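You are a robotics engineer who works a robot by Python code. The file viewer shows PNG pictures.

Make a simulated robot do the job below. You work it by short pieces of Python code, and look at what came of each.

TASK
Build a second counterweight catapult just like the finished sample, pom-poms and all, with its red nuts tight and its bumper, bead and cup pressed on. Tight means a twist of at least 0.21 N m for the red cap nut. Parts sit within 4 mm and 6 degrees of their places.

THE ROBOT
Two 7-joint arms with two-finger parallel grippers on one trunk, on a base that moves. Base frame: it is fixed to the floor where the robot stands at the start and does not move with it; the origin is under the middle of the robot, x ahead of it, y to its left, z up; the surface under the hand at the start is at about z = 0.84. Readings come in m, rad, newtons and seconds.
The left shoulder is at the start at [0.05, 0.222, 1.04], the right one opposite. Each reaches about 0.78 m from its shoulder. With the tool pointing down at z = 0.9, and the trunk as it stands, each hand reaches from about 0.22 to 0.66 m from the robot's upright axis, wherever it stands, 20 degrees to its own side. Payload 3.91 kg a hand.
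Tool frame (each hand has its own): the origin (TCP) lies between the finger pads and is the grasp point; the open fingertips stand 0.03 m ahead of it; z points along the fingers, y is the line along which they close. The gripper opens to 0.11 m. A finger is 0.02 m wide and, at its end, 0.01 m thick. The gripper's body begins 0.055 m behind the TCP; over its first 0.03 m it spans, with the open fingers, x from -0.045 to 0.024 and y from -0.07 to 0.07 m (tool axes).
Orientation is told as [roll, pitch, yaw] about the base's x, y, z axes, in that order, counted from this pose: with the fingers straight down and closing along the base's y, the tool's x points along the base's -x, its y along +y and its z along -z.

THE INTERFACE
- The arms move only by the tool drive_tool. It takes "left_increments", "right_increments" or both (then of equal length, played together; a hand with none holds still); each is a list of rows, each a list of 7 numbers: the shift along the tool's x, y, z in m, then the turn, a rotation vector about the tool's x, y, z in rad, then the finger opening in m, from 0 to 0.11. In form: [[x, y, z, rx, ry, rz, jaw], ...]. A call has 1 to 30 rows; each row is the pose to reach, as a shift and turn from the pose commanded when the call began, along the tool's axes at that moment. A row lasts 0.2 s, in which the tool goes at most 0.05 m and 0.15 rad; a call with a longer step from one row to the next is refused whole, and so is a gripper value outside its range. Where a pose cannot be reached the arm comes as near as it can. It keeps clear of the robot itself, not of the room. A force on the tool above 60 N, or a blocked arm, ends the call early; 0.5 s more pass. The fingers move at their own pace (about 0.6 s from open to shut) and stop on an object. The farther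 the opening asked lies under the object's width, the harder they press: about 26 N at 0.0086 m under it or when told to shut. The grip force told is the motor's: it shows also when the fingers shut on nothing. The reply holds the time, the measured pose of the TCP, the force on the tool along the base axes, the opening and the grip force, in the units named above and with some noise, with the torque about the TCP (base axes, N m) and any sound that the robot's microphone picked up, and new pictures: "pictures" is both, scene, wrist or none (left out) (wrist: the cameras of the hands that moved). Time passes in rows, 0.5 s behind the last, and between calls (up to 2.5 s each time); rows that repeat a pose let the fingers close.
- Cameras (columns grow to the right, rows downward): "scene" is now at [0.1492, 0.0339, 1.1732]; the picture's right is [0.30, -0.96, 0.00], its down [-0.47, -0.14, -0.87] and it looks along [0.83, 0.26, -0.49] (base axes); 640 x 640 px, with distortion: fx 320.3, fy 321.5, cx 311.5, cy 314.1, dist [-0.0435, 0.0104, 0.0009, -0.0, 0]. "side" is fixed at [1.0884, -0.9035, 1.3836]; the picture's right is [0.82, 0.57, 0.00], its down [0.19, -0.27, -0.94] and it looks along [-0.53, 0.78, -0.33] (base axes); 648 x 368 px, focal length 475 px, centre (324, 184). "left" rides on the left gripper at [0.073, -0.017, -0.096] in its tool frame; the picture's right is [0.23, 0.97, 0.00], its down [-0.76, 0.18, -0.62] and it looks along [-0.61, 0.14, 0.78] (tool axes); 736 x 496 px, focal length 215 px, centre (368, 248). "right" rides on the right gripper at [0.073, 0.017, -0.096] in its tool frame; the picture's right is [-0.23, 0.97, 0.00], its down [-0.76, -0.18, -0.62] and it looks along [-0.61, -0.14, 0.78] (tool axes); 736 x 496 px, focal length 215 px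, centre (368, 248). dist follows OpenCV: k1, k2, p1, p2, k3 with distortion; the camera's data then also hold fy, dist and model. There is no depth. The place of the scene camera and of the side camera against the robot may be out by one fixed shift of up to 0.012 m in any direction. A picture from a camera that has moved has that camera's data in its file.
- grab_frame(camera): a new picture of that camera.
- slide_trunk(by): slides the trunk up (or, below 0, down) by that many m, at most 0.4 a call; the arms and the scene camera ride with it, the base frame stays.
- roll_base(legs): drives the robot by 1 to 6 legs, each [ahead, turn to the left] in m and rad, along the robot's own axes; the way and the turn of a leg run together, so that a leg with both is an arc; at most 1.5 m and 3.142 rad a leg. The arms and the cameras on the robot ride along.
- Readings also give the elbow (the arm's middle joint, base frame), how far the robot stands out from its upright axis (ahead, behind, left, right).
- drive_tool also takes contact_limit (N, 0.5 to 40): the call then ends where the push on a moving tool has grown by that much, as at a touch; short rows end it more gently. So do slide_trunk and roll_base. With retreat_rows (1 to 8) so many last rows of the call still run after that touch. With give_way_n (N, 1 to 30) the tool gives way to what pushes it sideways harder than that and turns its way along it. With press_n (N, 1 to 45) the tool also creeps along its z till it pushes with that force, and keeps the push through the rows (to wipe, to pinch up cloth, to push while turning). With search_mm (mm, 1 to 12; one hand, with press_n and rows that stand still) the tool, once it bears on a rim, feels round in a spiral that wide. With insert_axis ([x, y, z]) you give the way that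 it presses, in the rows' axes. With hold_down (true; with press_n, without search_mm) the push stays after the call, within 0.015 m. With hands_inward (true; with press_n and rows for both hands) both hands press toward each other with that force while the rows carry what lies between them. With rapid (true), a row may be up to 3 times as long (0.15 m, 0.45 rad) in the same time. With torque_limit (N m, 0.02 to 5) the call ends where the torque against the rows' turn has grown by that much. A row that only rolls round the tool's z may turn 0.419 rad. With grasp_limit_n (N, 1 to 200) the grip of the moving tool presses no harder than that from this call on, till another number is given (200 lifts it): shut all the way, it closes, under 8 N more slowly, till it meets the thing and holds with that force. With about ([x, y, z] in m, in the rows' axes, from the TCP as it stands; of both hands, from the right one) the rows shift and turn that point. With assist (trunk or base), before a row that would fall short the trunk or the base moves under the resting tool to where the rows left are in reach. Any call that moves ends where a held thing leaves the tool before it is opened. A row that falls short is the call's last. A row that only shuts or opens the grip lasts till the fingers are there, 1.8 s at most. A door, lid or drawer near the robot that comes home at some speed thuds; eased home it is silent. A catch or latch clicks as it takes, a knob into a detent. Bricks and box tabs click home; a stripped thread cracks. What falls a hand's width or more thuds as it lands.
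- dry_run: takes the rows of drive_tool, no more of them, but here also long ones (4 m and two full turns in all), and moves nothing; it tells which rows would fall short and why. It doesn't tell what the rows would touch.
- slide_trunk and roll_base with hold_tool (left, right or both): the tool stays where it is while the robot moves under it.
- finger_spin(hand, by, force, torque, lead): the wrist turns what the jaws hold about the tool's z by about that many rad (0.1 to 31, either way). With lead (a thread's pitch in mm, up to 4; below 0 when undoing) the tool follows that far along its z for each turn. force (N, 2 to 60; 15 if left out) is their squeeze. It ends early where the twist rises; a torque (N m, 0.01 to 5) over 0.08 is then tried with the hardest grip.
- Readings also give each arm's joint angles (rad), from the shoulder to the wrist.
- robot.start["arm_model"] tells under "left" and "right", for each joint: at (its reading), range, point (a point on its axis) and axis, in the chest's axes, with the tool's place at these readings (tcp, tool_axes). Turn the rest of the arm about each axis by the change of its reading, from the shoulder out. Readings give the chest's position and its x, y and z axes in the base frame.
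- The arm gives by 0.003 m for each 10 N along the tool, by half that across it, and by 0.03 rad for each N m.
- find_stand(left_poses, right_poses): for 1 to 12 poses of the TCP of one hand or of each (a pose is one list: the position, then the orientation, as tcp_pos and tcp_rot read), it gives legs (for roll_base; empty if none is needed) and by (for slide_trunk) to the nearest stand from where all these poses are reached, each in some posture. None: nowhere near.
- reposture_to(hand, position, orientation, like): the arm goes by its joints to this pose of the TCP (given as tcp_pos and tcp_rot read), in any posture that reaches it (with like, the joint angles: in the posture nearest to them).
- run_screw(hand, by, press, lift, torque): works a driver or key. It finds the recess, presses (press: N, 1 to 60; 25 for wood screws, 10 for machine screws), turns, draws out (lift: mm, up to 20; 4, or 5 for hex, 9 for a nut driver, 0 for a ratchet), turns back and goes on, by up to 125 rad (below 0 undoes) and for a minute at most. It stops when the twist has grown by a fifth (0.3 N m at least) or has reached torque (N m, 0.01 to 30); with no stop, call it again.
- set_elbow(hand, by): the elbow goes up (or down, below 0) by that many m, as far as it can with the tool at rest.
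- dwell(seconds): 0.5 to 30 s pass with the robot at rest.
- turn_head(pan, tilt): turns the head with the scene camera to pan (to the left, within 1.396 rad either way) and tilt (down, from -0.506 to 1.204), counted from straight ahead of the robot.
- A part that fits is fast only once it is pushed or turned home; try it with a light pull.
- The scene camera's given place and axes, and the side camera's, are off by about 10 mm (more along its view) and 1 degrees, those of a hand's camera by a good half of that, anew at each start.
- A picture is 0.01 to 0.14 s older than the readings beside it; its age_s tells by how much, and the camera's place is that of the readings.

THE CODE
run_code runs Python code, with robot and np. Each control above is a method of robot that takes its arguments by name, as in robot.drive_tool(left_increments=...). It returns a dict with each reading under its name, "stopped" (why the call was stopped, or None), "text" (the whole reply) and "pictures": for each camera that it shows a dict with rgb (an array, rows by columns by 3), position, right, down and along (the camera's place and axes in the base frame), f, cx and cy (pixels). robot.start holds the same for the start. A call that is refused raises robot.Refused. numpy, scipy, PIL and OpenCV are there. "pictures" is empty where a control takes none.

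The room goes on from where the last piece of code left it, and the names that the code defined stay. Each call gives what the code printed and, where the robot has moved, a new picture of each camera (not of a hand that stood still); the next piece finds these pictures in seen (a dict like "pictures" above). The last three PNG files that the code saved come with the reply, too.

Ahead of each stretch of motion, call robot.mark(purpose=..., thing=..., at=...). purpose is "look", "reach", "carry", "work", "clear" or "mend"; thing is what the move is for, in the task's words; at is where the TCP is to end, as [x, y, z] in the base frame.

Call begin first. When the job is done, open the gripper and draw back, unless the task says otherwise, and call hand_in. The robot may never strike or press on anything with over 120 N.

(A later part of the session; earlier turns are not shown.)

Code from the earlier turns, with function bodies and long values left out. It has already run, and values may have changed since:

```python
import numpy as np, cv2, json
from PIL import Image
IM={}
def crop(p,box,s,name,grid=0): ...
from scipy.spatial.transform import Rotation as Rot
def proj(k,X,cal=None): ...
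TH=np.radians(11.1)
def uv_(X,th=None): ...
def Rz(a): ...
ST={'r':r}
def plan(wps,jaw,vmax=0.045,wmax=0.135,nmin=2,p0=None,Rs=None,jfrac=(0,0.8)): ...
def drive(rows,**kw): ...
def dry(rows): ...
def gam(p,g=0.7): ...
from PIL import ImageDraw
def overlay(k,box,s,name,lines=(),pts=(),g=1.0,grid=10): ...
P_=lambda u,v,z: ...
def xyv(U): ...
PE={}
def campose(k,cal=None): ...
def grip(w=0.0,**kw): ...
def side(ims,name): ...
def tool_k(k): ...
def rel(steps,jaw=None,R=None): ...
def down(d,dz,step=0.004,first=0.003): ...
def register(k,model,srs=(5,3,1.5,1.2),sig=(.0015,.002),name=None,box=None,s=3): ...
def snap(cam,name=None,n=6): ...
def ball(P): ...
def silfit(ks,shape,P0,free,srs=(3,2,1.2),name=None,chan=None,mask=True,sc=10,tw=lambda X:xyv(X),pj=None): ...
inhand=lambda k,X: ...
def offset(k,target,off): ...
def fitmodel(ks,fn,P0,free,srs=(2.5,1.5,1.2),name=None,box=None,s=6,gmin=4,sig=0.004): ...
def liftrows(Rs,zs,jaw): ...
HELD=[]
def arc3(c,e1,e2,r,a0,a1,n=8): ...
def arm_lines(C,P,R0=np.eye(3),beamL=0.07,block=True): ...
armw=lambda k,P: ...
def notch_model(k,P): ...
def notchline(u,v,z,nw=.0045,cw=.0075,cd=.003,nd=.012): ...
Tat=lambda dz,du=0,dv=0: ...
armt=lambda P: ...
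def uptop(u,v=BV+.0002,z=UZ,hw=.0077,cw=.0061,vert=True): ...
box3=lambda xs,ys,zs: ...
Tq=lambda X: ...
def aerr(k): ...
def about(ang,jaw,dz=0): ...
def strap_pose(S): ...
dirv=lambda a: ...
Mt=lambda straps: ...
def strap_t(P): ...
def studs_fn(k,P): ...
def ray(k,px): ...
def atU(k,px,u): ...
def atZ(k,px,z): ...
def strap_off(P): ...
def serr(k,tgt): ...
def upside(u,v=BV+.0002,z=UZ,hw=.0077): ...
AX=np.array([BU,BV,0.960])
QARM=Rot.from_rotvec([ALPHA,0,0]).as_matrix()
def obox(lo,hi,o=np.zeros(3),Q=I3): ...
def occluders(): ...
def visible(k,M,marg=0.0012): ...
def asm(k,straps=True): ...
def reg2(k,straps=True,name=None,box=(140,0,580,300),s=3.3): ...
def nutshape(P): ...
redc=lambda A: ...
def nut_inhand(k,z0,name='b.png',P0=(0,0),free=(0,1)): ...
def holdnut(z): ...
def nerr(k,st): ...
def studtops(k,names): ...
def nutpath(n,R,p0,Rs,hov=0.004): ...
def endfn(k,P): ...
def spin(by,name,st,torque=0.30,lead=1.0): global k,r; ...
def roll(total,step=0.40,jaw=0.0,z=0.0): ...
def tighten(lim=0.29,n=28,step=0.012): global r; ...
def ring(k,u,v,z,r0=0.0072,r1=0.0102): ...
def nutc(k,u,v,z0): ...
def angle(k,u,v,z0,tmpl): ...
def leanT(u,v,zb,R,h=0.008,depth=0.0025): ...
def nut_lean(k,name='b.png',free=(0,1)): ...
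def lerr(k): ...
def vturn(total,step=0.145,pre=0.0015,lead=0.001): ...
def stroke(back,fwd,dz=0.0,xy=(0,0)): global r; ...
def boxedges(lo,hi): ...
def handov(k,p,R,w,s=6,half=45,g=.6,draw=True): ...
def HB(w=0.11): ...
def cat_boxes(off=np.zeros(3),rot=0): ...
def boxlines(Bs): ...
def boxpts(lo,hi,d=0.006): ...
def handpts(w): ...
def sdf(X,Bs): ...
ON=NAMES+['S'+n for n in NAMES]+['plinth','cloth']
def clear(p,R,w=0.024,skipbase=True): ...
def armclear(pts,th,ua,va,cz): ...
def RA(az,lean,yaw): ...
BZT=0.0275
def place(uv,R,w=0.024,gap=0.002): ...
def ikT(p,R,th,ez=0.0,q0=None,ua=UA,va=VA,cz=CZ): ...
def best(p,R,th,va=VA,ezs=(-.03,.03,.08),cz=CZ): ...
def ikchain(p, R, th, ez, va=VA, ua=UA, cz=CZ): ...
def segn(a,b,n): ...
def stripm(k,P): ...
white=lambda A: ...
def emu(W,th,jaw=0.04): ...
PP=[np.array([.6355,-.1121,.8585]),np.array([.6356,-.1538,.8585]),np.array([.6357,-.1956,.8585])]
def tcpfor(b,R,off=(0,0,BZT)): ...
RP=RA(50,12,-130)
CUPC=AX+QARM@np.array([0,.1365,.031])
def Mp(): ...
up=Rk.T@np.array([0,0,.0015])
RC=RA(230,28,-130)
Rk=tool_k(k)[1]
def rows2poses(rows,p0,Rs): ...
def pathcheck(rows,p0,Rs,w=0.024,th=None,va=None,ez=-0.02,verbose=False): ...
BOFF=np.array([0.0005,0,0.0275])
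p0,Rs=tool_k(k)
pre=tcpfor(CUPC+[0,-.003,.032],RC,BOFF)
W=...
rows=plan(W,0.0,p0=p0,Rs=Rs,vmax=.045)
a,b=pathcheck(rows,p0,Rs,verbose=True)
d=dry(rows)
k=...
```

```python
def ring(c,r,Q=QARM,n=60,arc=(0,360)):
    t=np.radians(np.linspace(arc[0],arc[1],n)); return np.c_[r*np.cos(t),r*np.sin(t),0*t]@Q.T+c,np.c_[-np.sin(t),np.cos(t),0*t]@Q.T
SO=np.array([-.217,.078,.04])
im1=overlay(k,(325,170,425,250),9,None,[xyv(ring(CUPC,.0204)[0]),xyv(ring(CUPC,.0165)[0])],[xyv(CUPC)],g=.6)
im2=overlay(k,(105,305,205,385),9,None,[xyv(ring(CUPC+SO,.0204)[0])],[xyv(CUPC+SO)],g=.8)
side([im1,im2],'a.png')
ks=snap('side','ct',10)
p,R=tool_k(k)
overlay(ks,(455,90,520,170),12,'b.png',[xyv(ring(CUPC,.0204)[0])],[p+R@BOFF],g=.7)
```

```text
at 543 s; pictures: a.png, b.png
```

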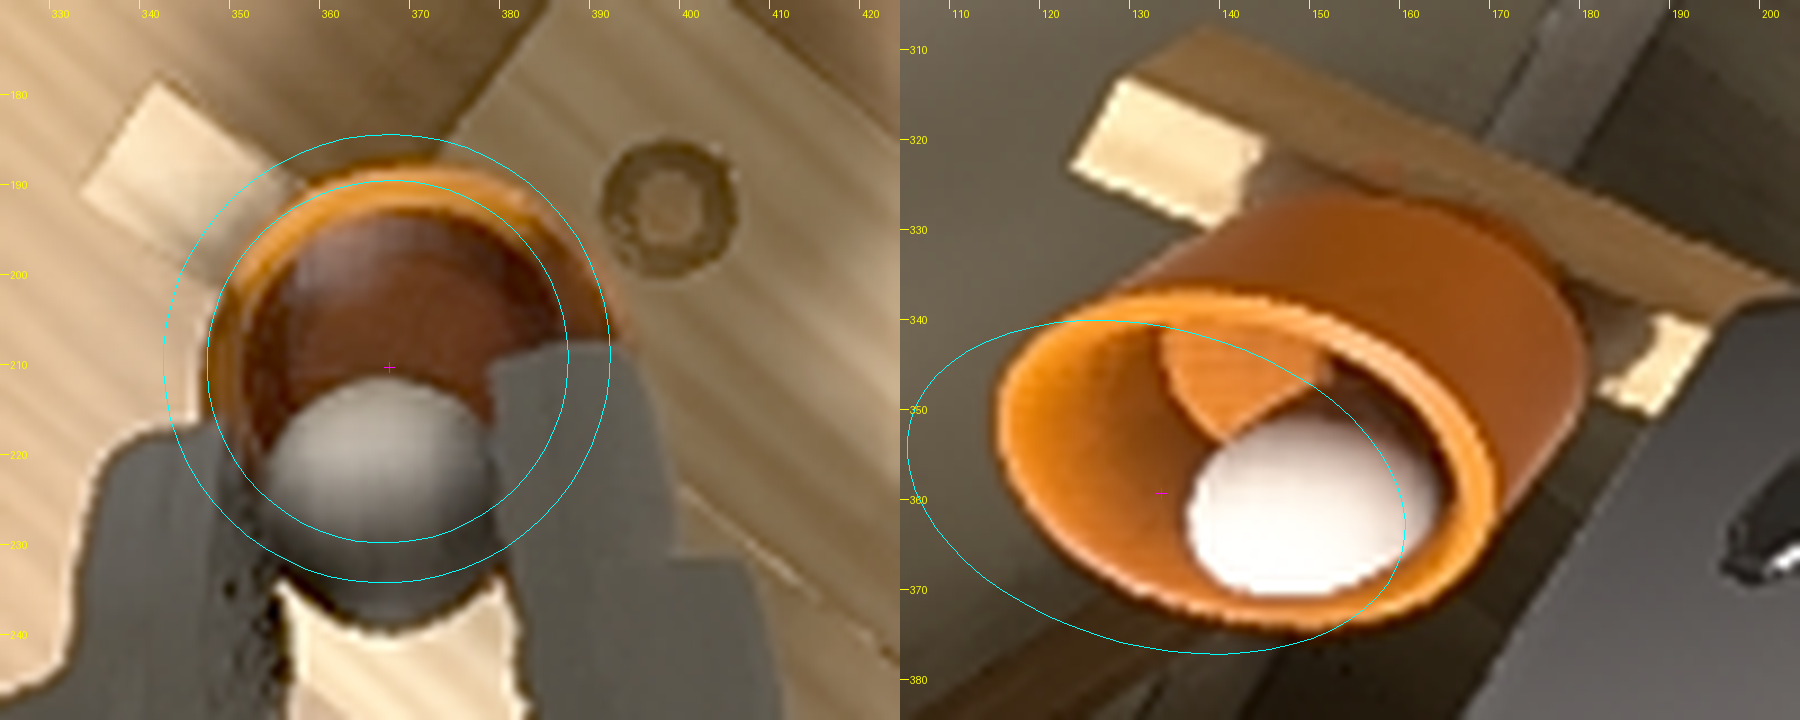

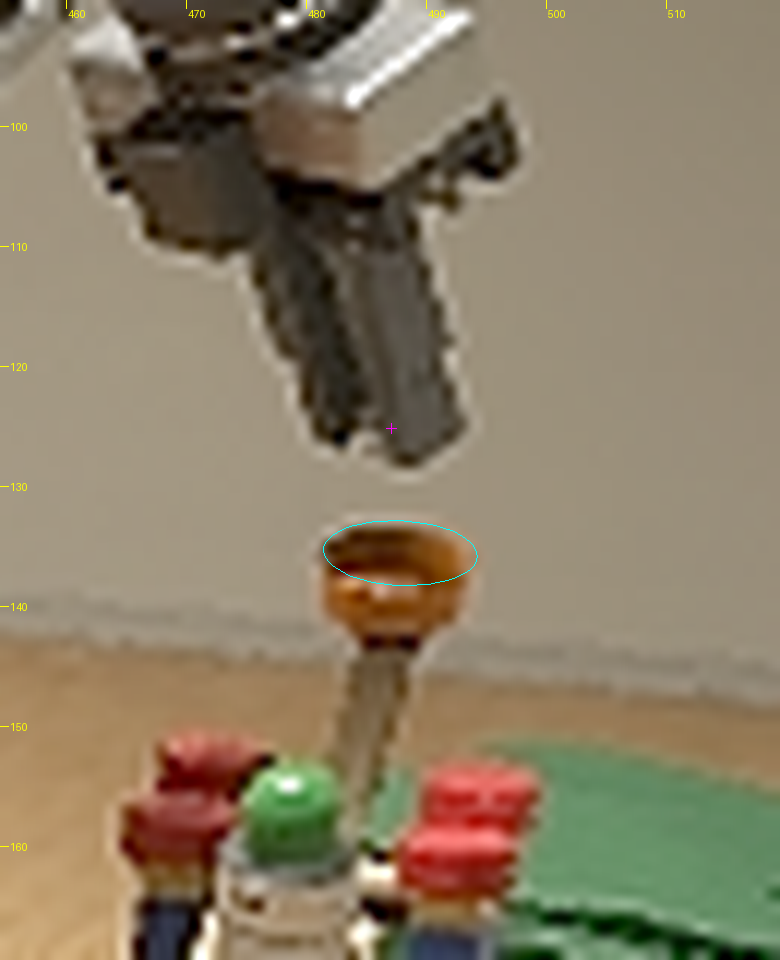

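```python
cands=[]
keys=list(IM.keys()); i0=keys.index('right_ar') if 'right_ar' in keys else 0
for kk in keys[i0:]:
    if kk.startswith('right') and kk in PE:
        C,R=campose(kk); q=(xyv(CUPC)-C)@R
        if q[2]>0.02:
            px=proj(kk,xyv(CUPC))
            if 20<px[0]<716 and 15<px[1]<300: cands.append((kk,px.round(),round(np.linalg.norm(q),3)))
print(cands)
T=[]
for kk,px,d in cands[-12:]:
    x,y=px.astype(int); im=overlay(kk,(x-50,y-50,x+50,y+50),4,None,[xyv(ring(CUPC,.0204)[0])],[],g=.7,grid=0); ImageDraw.Draw(im).text((5,5),kk); T.append(np.array(im))
while len(T)%4: T.append(np.zeros_like(T[0]))
Image.fromarray(np.vstack([np.hstack(T[i:i+4]) for i in range(0,len(T),4)])).save('a.png')
```

```text
[('right_bl', array([189.,  61.]), np.float64(0.104)), ('right_bm', array([194.,  56.]), np.float64(0.103)), ('right_bn', array([184.,  51.]), np.float64(0.099)), ('right_bq', array([149., 105.]), np.float64(0.105)), ('right_ct', array([368., 210.]), np.float64(0.179))]
at 543 s; pictures: a.png
```

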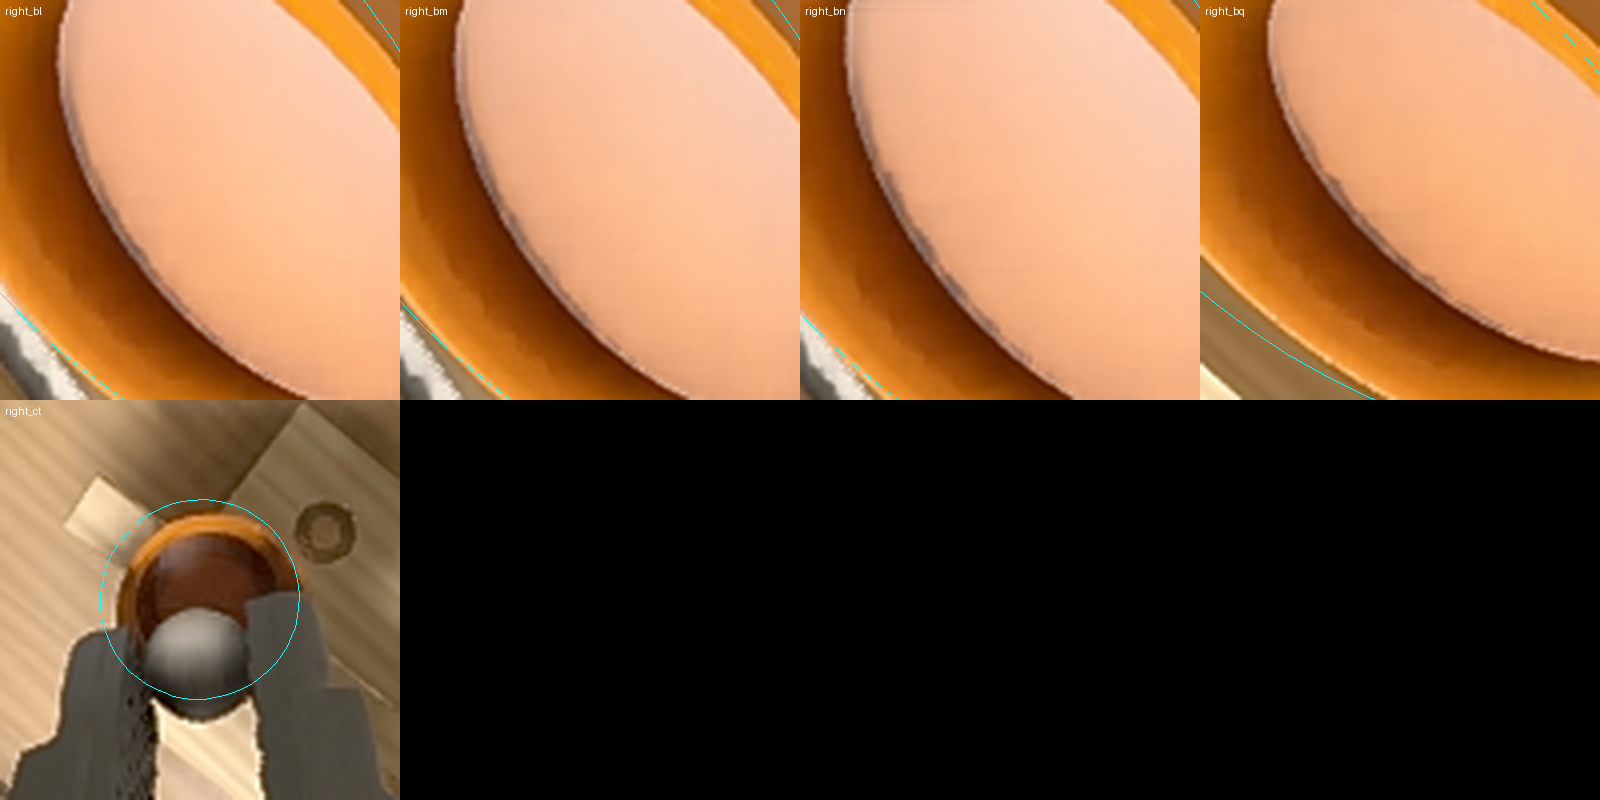

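```python
def rimm(k,P): return [ring(AX+QARM@np.array(P[:3]),P[3],n=72,arc=(0,355))]
P=[0,.1335,.029,.020]
side([overlay(kk,(40,0,300,200),3,None,[xyv(rimm(0,P)[0][0]),xyv(ring(AX+QARM@np.array([0,.1335,.016]),.0155)[0])],g=.8,grid=20) for kk in ('right_bl','right_bq')],'b.png')
P=fitmodel(['right_ct','right_bl','right_bq'],rimm,P,range(4),srs=(3,2,1.5),name='a.png')
print(AX+QARM@P[:3])
```

```text
fit [-0.0038  0.1328  0.0233  0.0221] med 0.39 n 137
[0.7784 0.5502 1.0137]
at 543 s; pictures: b.png, a.png
```

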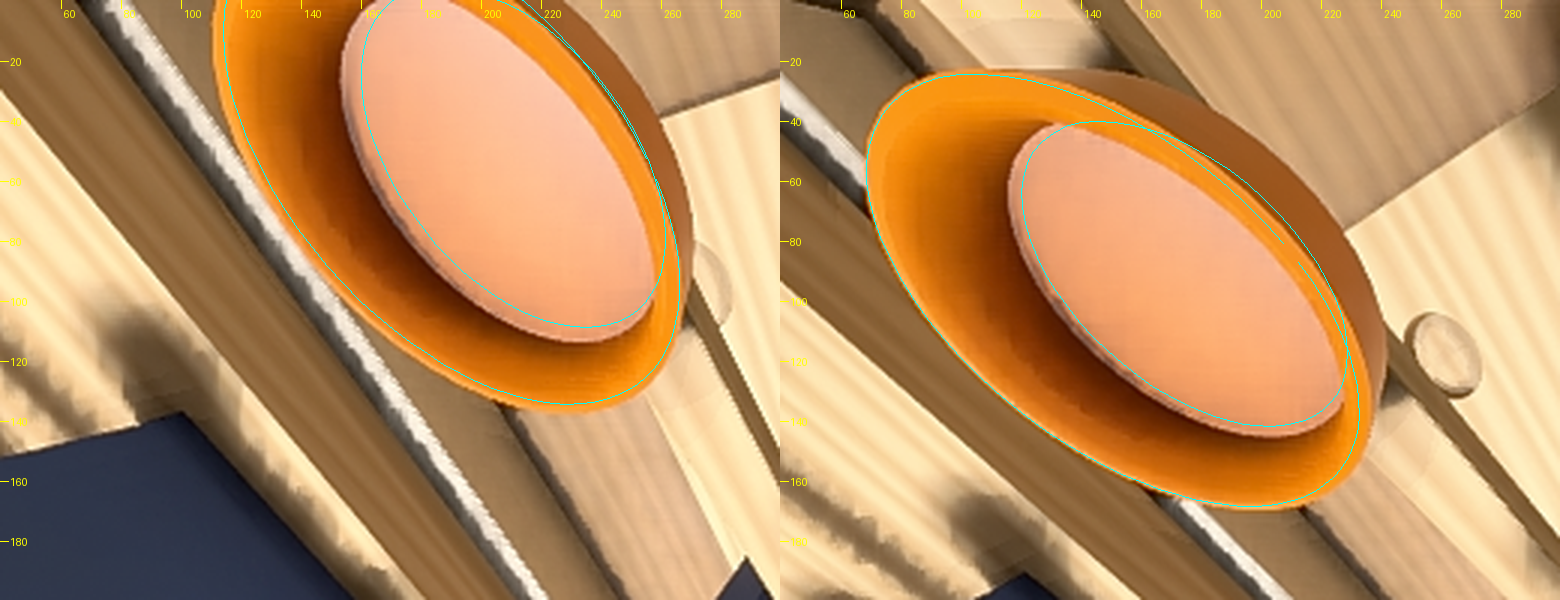

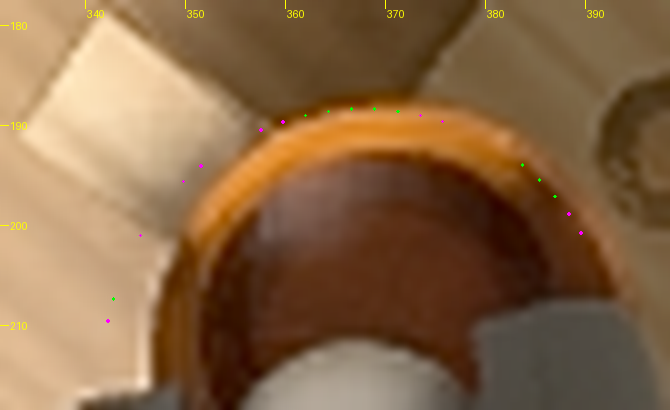

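```python
CUPC=AX+QARM@np.array([0,.1338,.029]); print(CUPC)
overlay(k,(325,170,425,250),9,'a.png',[xyv(ring(CUPC,.0204)[0]),xyv(ring(CUPC,.0170)[0])],[xyv(CUPC)],g=.6)
def cupdist(X):
    Y=(X-CUPC)@QARM; rr=np.hypot(Y[:,0],Y[:,1]); d=np.c_[np.abs(rr-.0187)-.0019,Y[:,2]]
    return (np.linalg.norm(np.maximum(d,0),axis=1)+np.minimum(d.max(1),0)).min()
def fpts(w): return np.vstack([boxpts(np.array(lo),np.array(hi),.001) for lo,hi in (HB(w)[0],HB(w)[2])])
Q=Rz(-TH)@tool_k(k)[1]
for v in (.547,.549):
  for z in (.006,.008,.010,.012,.014):
    b=np.array([.7822,v,CUPC[2]+z]); p=b-Q@BOFF
    print(v,z,[round(cupdist(fpts(w)@Q.T+p)*1e3,1) for w in (.0183,.026)])
offset(k,[.7822,.548,CUPC[2]+.012],BOFF)
```

```text
[0.7822 0.5498 1.0194]
0.547 0.006 [np.float64(-1.9), np.float64(-1.9)]
0.547 0.008 [np.float64(-1.6), np.float64(-1.6)]
0.547 0.01 [np.float64(0.2), np.float64(0.0)]
0.547 0.012 [np.float64(2.1), np.float64(2.0)]
0.547 0.014 [np.float64(4.0), np.float64(3.9)]
0.549 0.006 [np.float64(-1.9), np.float64(-1.9)]
0.549 0.008 [np.float64(-1.8), np.float64(-1.8)]
0.549 0.01 [np.float64(-0.3), np.float64(-0.3)]
0.549 0.012 [np.float64(1.6), np.float64(1.6)]
0.549 0.014 [np.float64(3.6), np.float64(3.5)]
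offset mm [-5.5 -4.9 27.2] rpy [  -0.01   27.82 -130.19]
at 543 s; pictures: a.png
```

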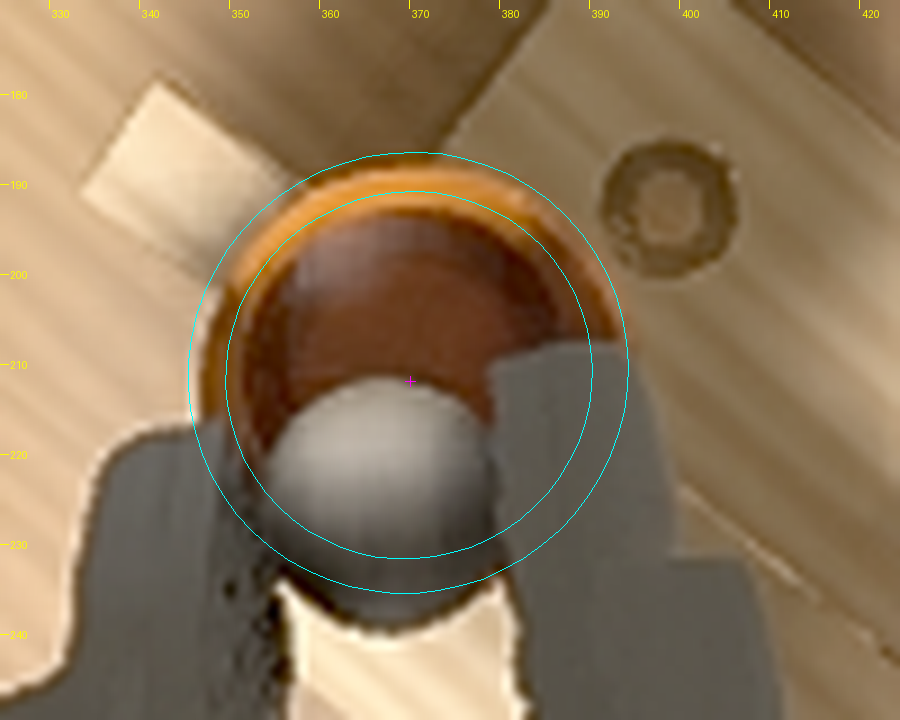

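```python
Rk=tool_k(k)[1]
steps=[(.002,.0016,-.005),(.004,.0032,-.011),(.0052,.0042,-.017),(.0055,.0044,-.022),(.0055,.0044,-.025),(.0055,.0044,-.026)]
r=drive(rel(steps,R=Rk),contact_limit=2)
k=snap('right','cu'); reg2(k); offset(k,[.7822,.5475,CUPC[2]+.012],BOFF)
im1=overlay(k,(325,180,425,260),9,None,[xyv(ring(CUPC,.0204)[0]),xyv(ring(CUPC,.0170)[0])],[xyv(CUPC)],g=.6)
ks=snap('side','cu',10); im2=crop(gam(IM[ks],.7),(460,105,515,155),14.4,None)
side([im1,im2],'a.png')
p,R=tool_k(k); print(cupdist(fpts(.026)@(Rz(-TH)@R).T+uv_(p)))
```

```text
t 544.5 stop None U [0.7754 0.5392 1.0553] rpy [  -0.06   28.25 -130.1 ] F [ 0.4  0.2 -0.2] T [-0.01  0.    0.  ] w 0.0183 g 4.2
   q [1.414, 0.494, -0.948, 0.813, -2.236, 1.391, 0.353] elb [0.61  0.214 1.152] chest z 1.182
   >> right joints allow a turn about the tool's z of: [2.793, -3.316]
   >> stops so far: 1
reg right_cu n 134 med px 0.16 inl 0.94 shift [ 0.5 -2.4 -1.8] [-0.07  0.1   0.03]
offset mm [ 1.9 -0.8 -0.4] rpy [  -0.06   28.08 -130.12]
0.0013167889253887762
at 544 s; pictures: scene, right, side, a.png
```

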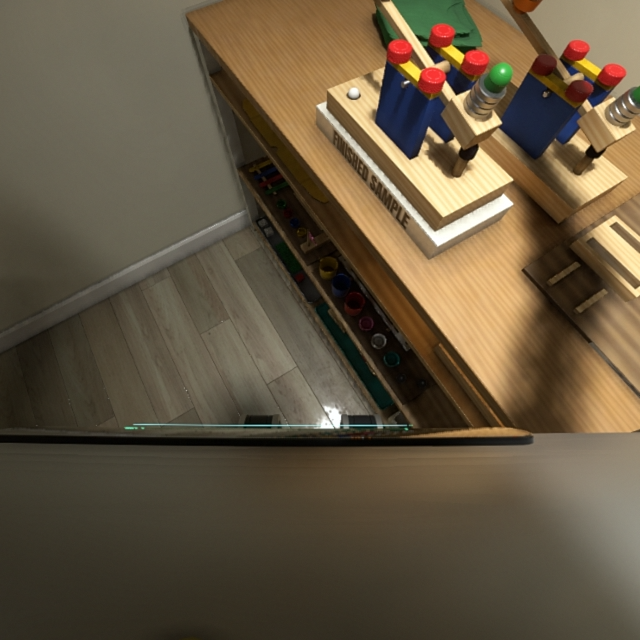

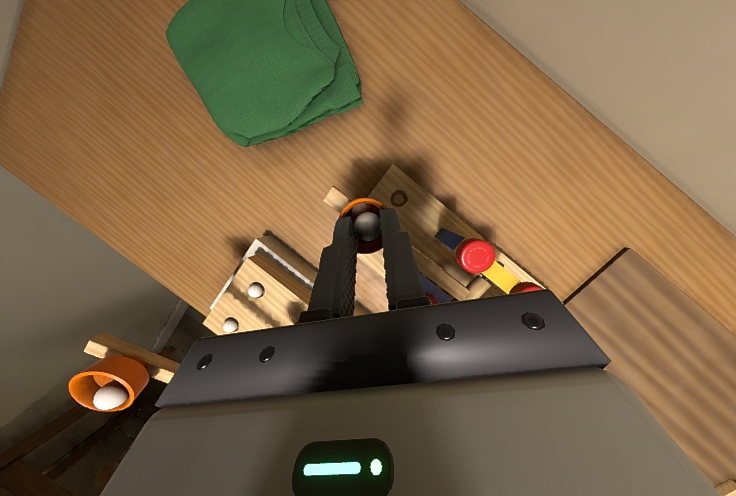

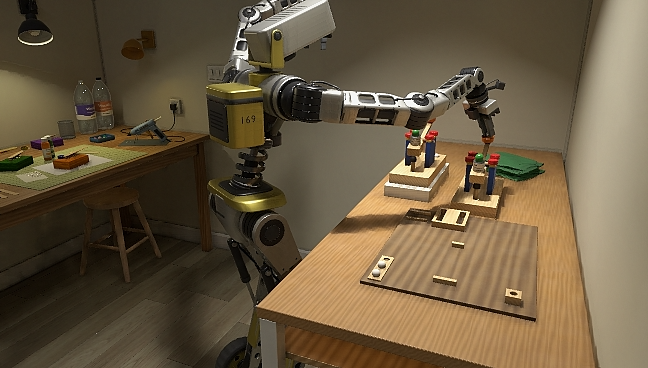

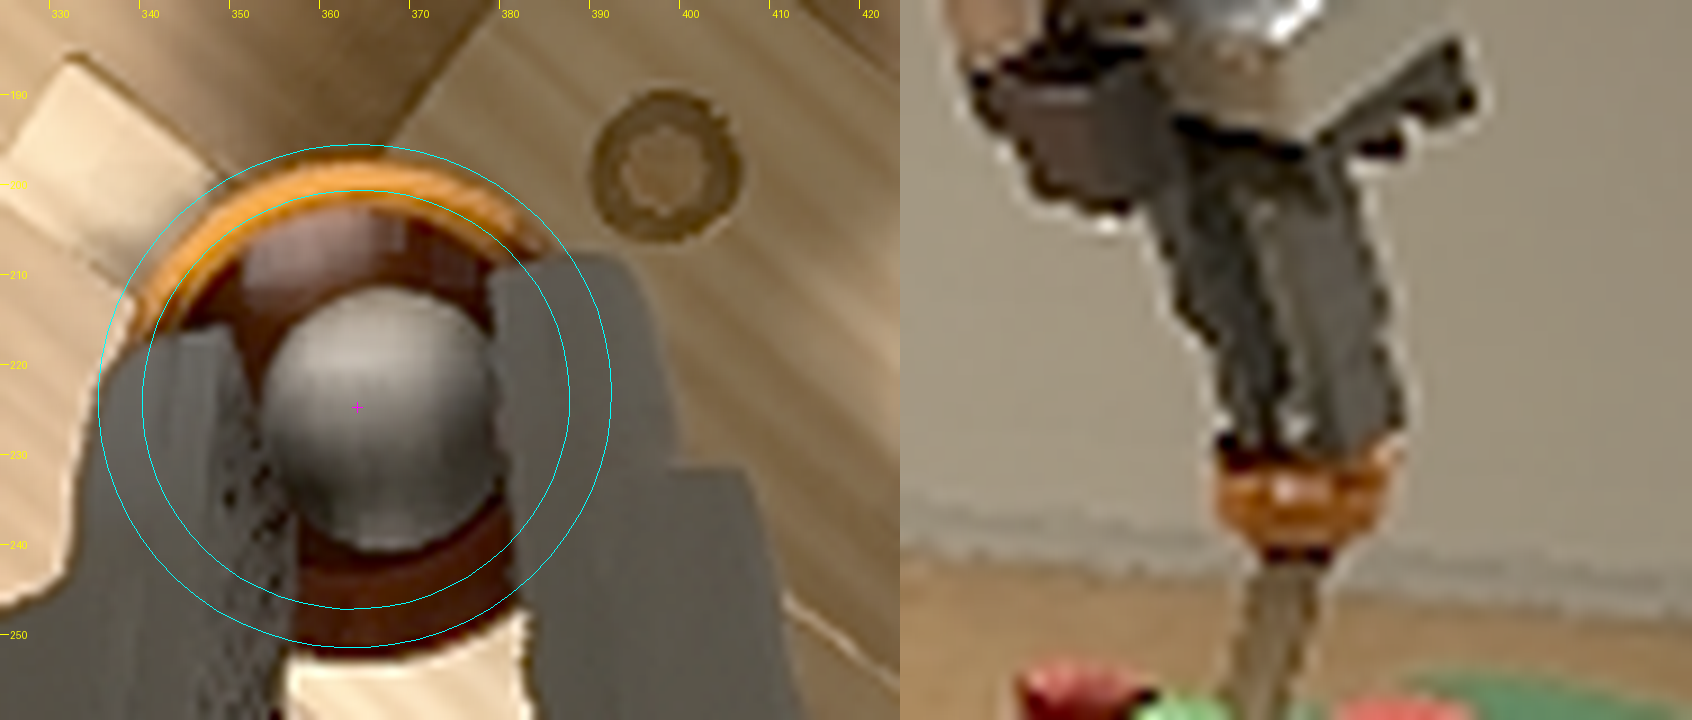

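```python
p,Rk=tool_k(k)
robot.mark(purpose='clear',thing='pom-pom in the cup',at=[float(x) for x in p+xyv((-.012,-.02,.04))])
rows=[[0,0,0,0,0,0,0.026]]+rel([(0,0,.003),(-.003,-.004,.014),(-.008,-.013,.031),(-.012,-.02,.04)],jaw=0.026,R=Rk)
r=drive(rows); HELD[:]=[]
k=snap('right','cv'); reg2(k)
im1=overlay(k,(320,150,420,230),9,None,[xyv(ring(CUPC,.0204)[0])],[xyv(AX+QARM@np.array([0,.1338-.007,.0258]))],g=.6)
ks=snap('side','cv',10); im2=crop(gam(IM[ks],.7),(460,105,515,155),14.4,None)
side([im1,im2],'a.png')
```

```text
t 546.1 stop None U [0.7633 0.5165 1.0941] rpy [   0.     28.36 -130.1 ] F [-0.4 -0.4 -0.3] T [0.03 0.01 0.01] w 0.0261 g 0.1
   q [1.435, 0.576, -0.932, 0.993, -2.21, 1.513, 0.417] elb [0.622 0.19  1.156] chest z 1.182
   >> right joints allow a turn about the tool's z of: [2.793, -3.491]
   >> stops so far: 1
reg right_cv n 160 med px 0.19 inl 0.84 shift [ 0.7  0.7 -2.1] [ 0.08  0.18 -0.21]
at 546 s; pictures: scene, right, side, a.png
```

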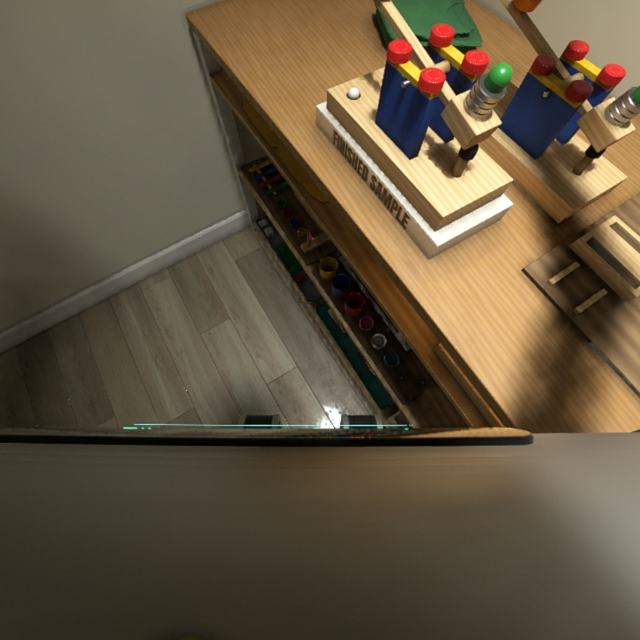

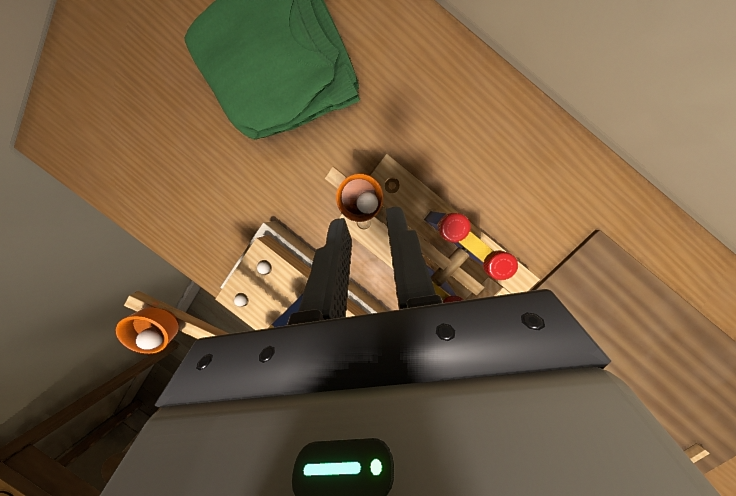

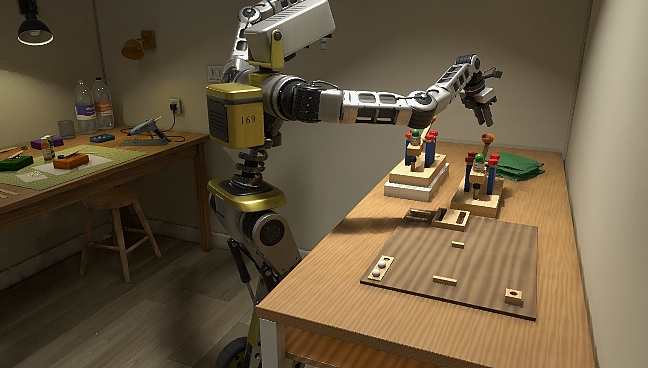

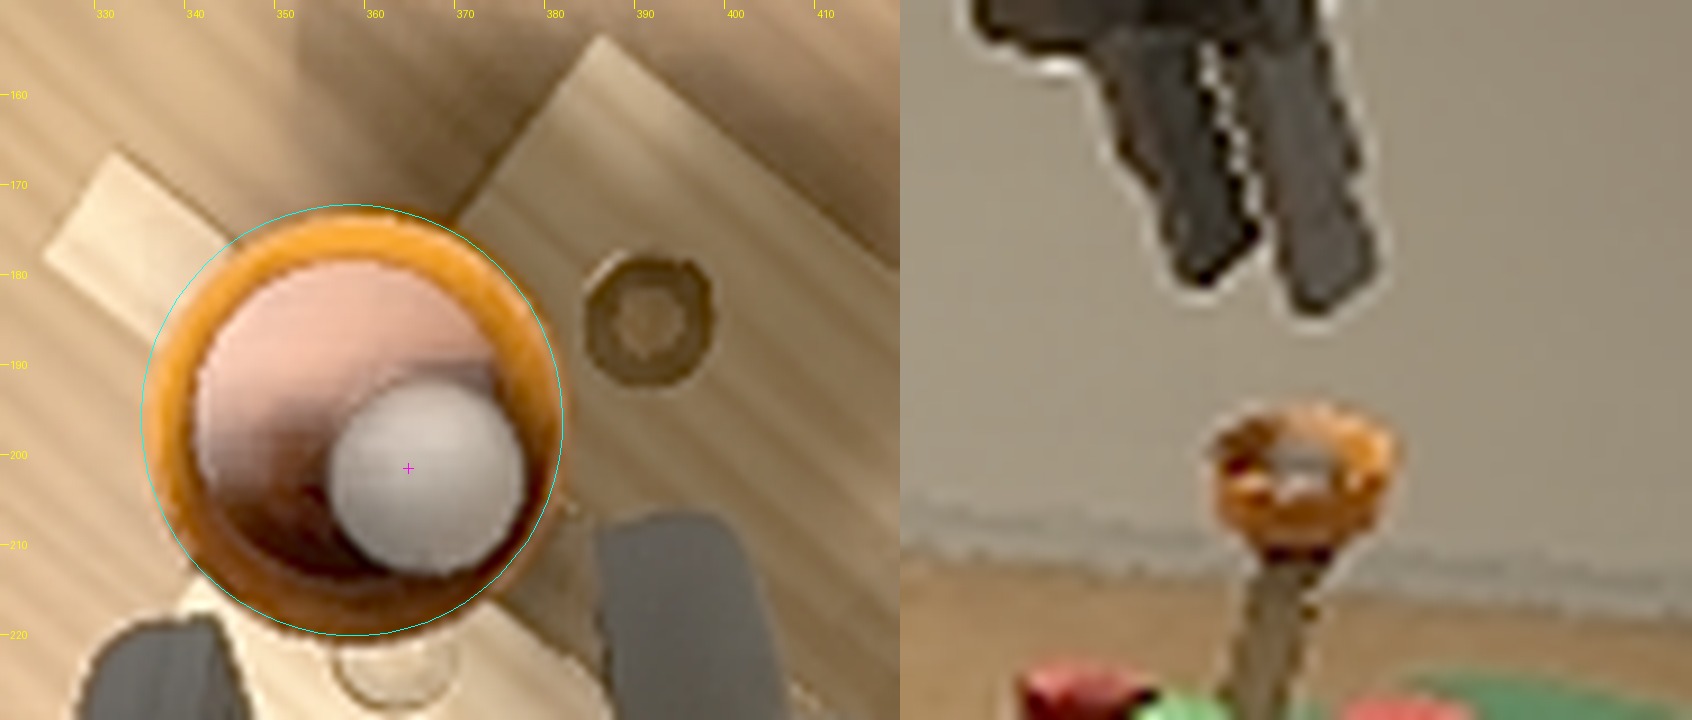

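```python
G2=np.array([.6383,-.1503,.8855])
robot.mark(purpose='reach',thing='pom-pom',at=[float(x) for x in xyv(G2)])
p0,Rs=tool_k(k)
W=[(P_(.735,.40,1.105),RA(230,18,-130)),(P_(.70,.17,1.07),RA(230,4,-130)),(P_(.65,-.10,.965),RA(50,11,-130)),(xyv(G2+[0,0,.016]),RP)]
rows=plan(W,0.031,p0=p0,Rs=Rs,vmax=.046)
a,b=pathcheck(rows,p0,Rs,w=.031); d=dry(rows)
if a>.012 and b>.015 and 'every row is in reach' in d['text']:
    r=drive(rows)
    k=snap('right','cw'); register(k,Mp(),sig=(.002,.003))
    b=silfit([k],ball,[*PP[1],.009],[0,1],chan=white,name='c.png')
    offset(k,b[:3],np.array([0,0,BZT])); print(uv_(r['right_tcp_pos'])-G2)
    crop(gam(IM[k],.6),(300,160,460,270),8,'a.png',10)
```

```text
hand (np.float64(0.0466), 'cup', 0) arm (np.float64(0.1617), 'Sbead', 0) rows 19
dry: 19 every row is in reach
t 550.2 stop None U [ 0.6409 -0.1503  0.9002] rpy [  -0.06  -11.92 -129.7 ] F [-0.1 -0.2 -0.5] T [-0.01 -0.03 -0.01] w 0.0312 g 0.1
   q [1.094, 2.351, -1.847, 1.96, -1.534, 1.08, -0.284] elb [ 0.462 -0.221  1.266] chest z 1.184
   >> right joints allow a turn about the tool's z of: [3.316, -2.618]
   >> stops so far: 1
reg right_cw n 56 med px 0.12 inl 0.95 shift [0.7 3.5 1.6] [-0.07  0.02 -0.1 ]
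sil [ 0.6368 -0.1513  0.8585  0.009 ] med 0.45 n 46
offset mm [ 1.5  0.4 17. ] rpy [   0.06  -11.99 -129.86]
[0.0026 0.     0.0147]
at 550 s; pictures: scene, right, side, c.png, a.png
```

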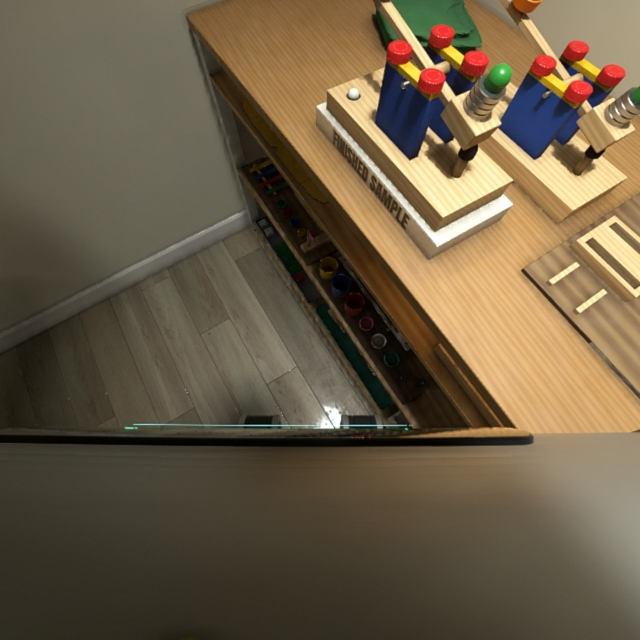

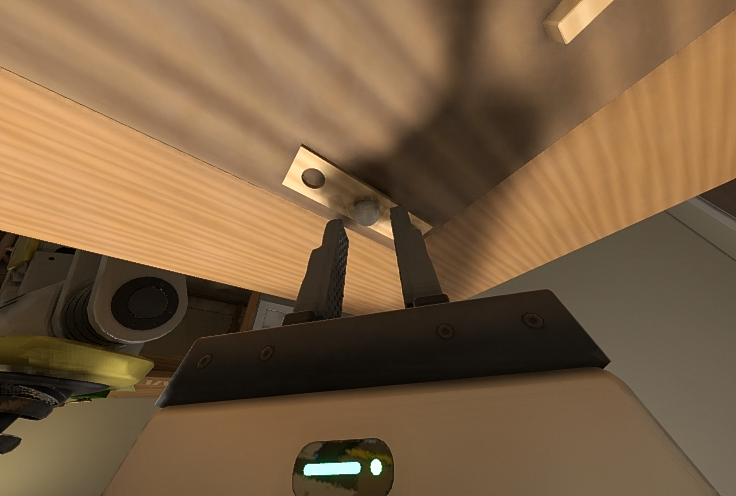

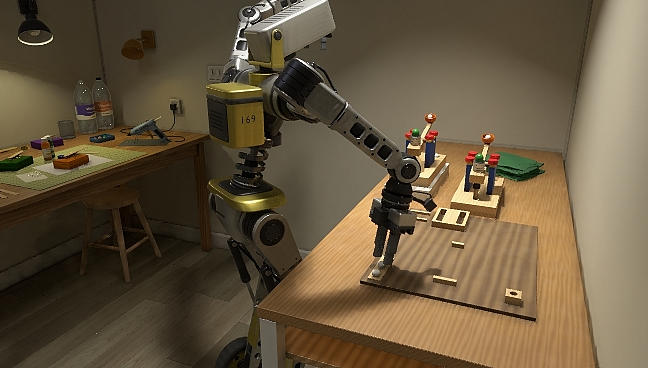

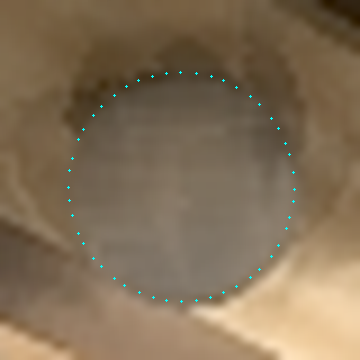

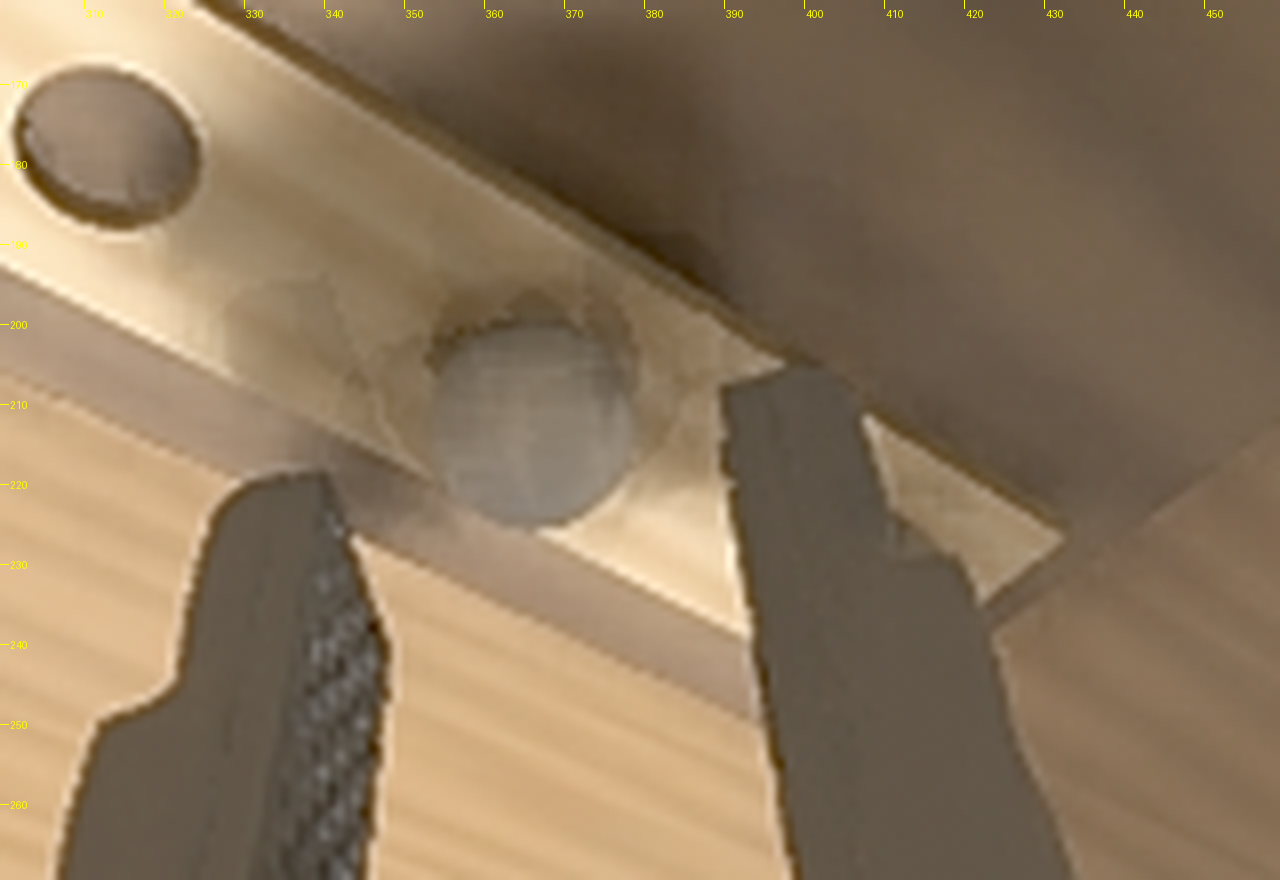

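```python
Rk=tool_k(k)[1]
r=drive(rel(down((-.002,-.0006),.0143,step=.004,first=.005),R=Rk),contact_limit=3)
k=snap('right','cx'); register(k,Mp(),sig=(.002,.003))
b=silfit([k],ball,[*PP[1],.009],[0,1],chan=white)
d=offset(k,b[:3],np.array([0,0,BZT])); z=r['right_tcp_pos'][2]
if r['stopped'] is None and .8845<z<.8865 and np.abs(d[:2]).max()<.003:
    r=grip(0.0,grasp_limit_n=3)
    k=snap('right','cy'); register(k,Mp(),sig=(.002,.003))
crop(gam(IM[k],.6),(300,170,460,280),8,'a.png',10)
```

```text
t 551.4 stop None U [ 0.6396 -0.1489  0.8886] rpy [  -0.06  -11.86 -129.87] F [-1.   0.2  0.2] T [ 0.01 -0.01 -0.02] w 0.0312 g 0.1
   q [1.101, 2.325, -1.887, 1.95, -1.552, 1.045, -0.265] elb [ 0.467 -0.218  1.263] chest z 1.184
   >> right joints allow a turn about the tool's z of: [3.142, -2.618]
   >> stops so far: 1
reg right_cx n 42 med px 0.19 inl 0.9 shift [ 1.6  1.1 -1.8] [-0.05  0.03 -0.04]
sil [ 0.637  -0.1537  0.8585  0.009 ] med 0.39 n 43
offset mm [-1.1  1.3  2.8] rpy [   0.04  -12.02 -129.84]
at 551 s; pictures: scene, right, side, a.png
```

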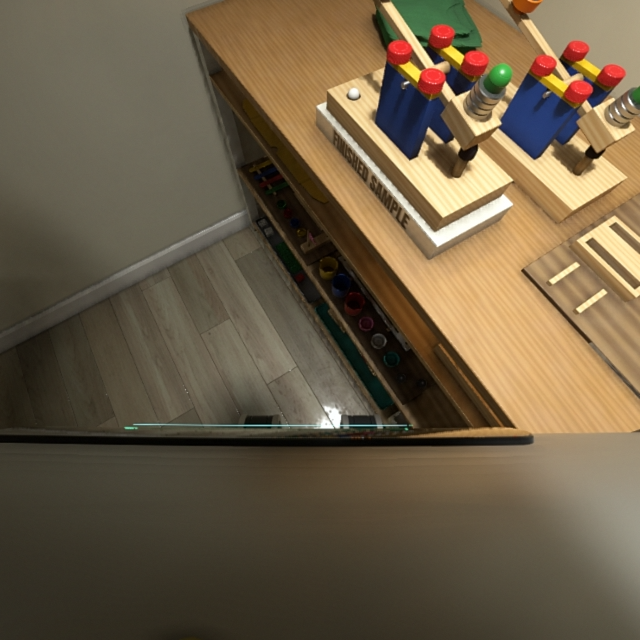

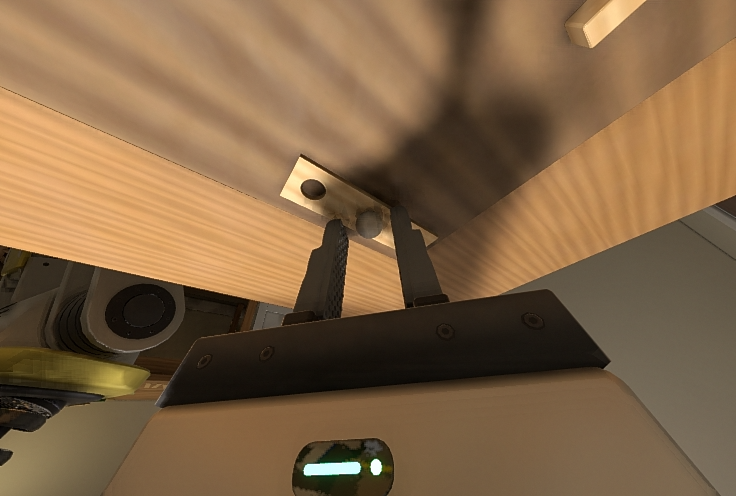

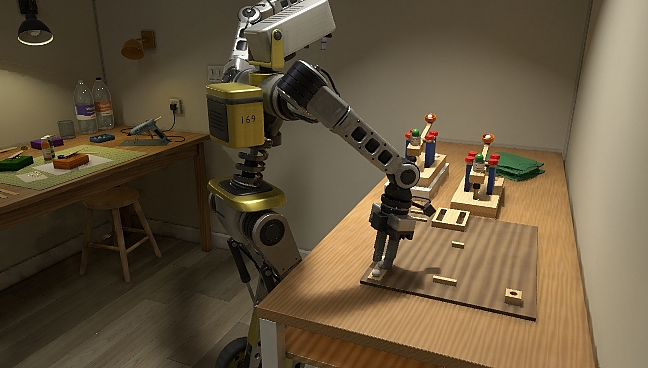

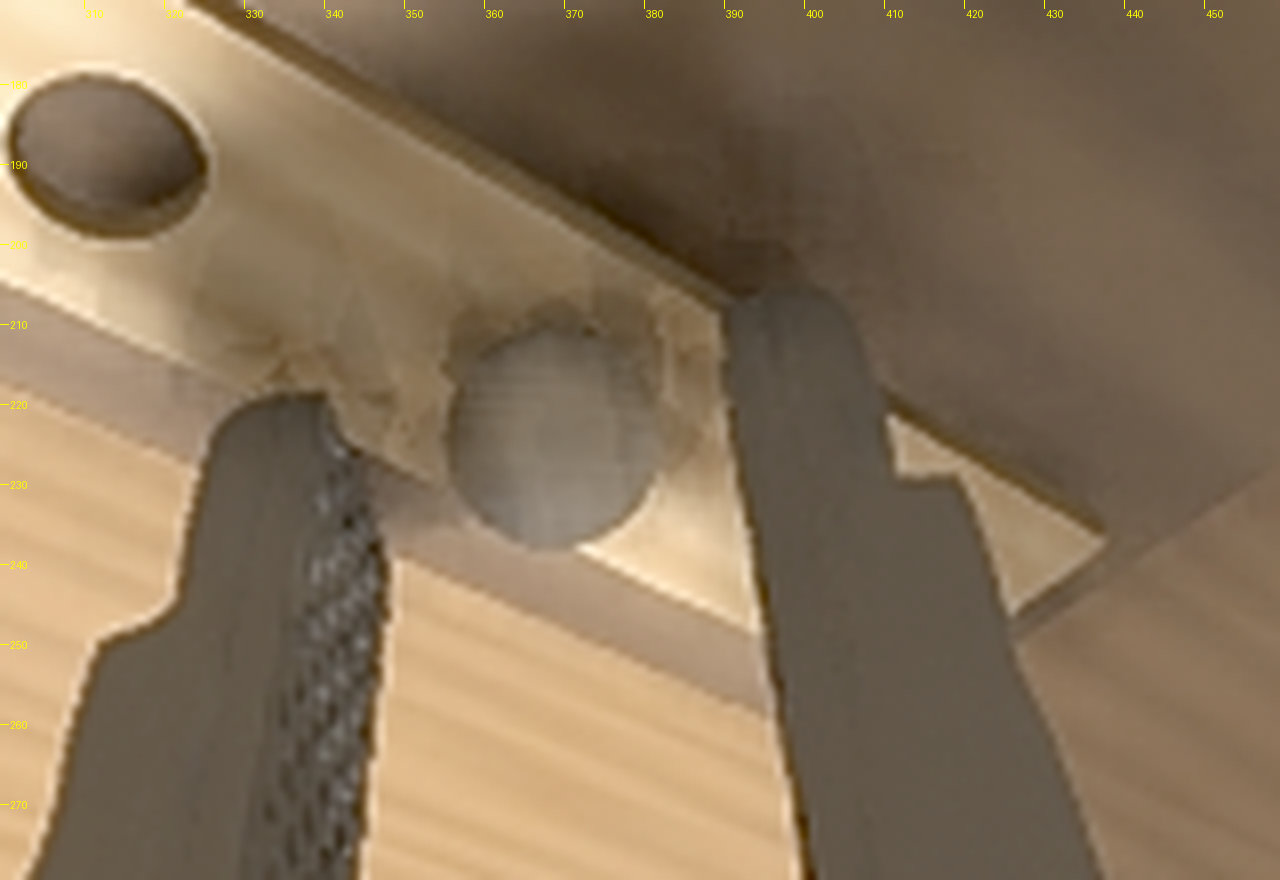

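```python
Rk=tool_k(k)[1]
rows=rel([(.0007,-.001,-.0016),(.001,-.0013,-.0022)],R=Rk)
rows+= [rows[-1][:6]+[0.0]]
r=drive(rows,grasp_limit_n=3)
k=snap('right','cy'); register(k,Mp(),sig=(.002,.003))
b=silfit([k],ball,[*PP[1],.009],[0,1],chan=white,mask=False); d=offset(k,b[:3],np.array([0,0,BZT]))
crop(gam(IM[k],.6),(300,170,460,280),8,'a.png',10)
```

```text
t 552.9 stop None U [ 0.6395 -0.1502  0.8862] rpy [  -0.06  -11.86 -129.87] F [-1.1  0.5  0.3] T [0.03 0.03 0.03] w 0.0178 g 4.7
   q [1.101, 2.321, -1.89, 1.944, -1.55, 1.04, -0.271] elb [ 0.473 -0.218  1.262] chest z 1.184
   >> right joints allow a turn about the tool's z of: [3.142, -2.618]
   >> stops so far: 1
reg right_cy n 45 med px 0.09 inl 0.93 shift [ 1.6  1.9 -2.6] [-0.03 -0.03 -0.07]
sil [ 0.6372 -0.1523  0.8585  0.009 ] med 0.36 n 37
offset mm [-0.6 -1.   1.6] rpy [  -0.09  -12.01 -129.82]
at 553 s; pictures: scene, right, side, a.png
```

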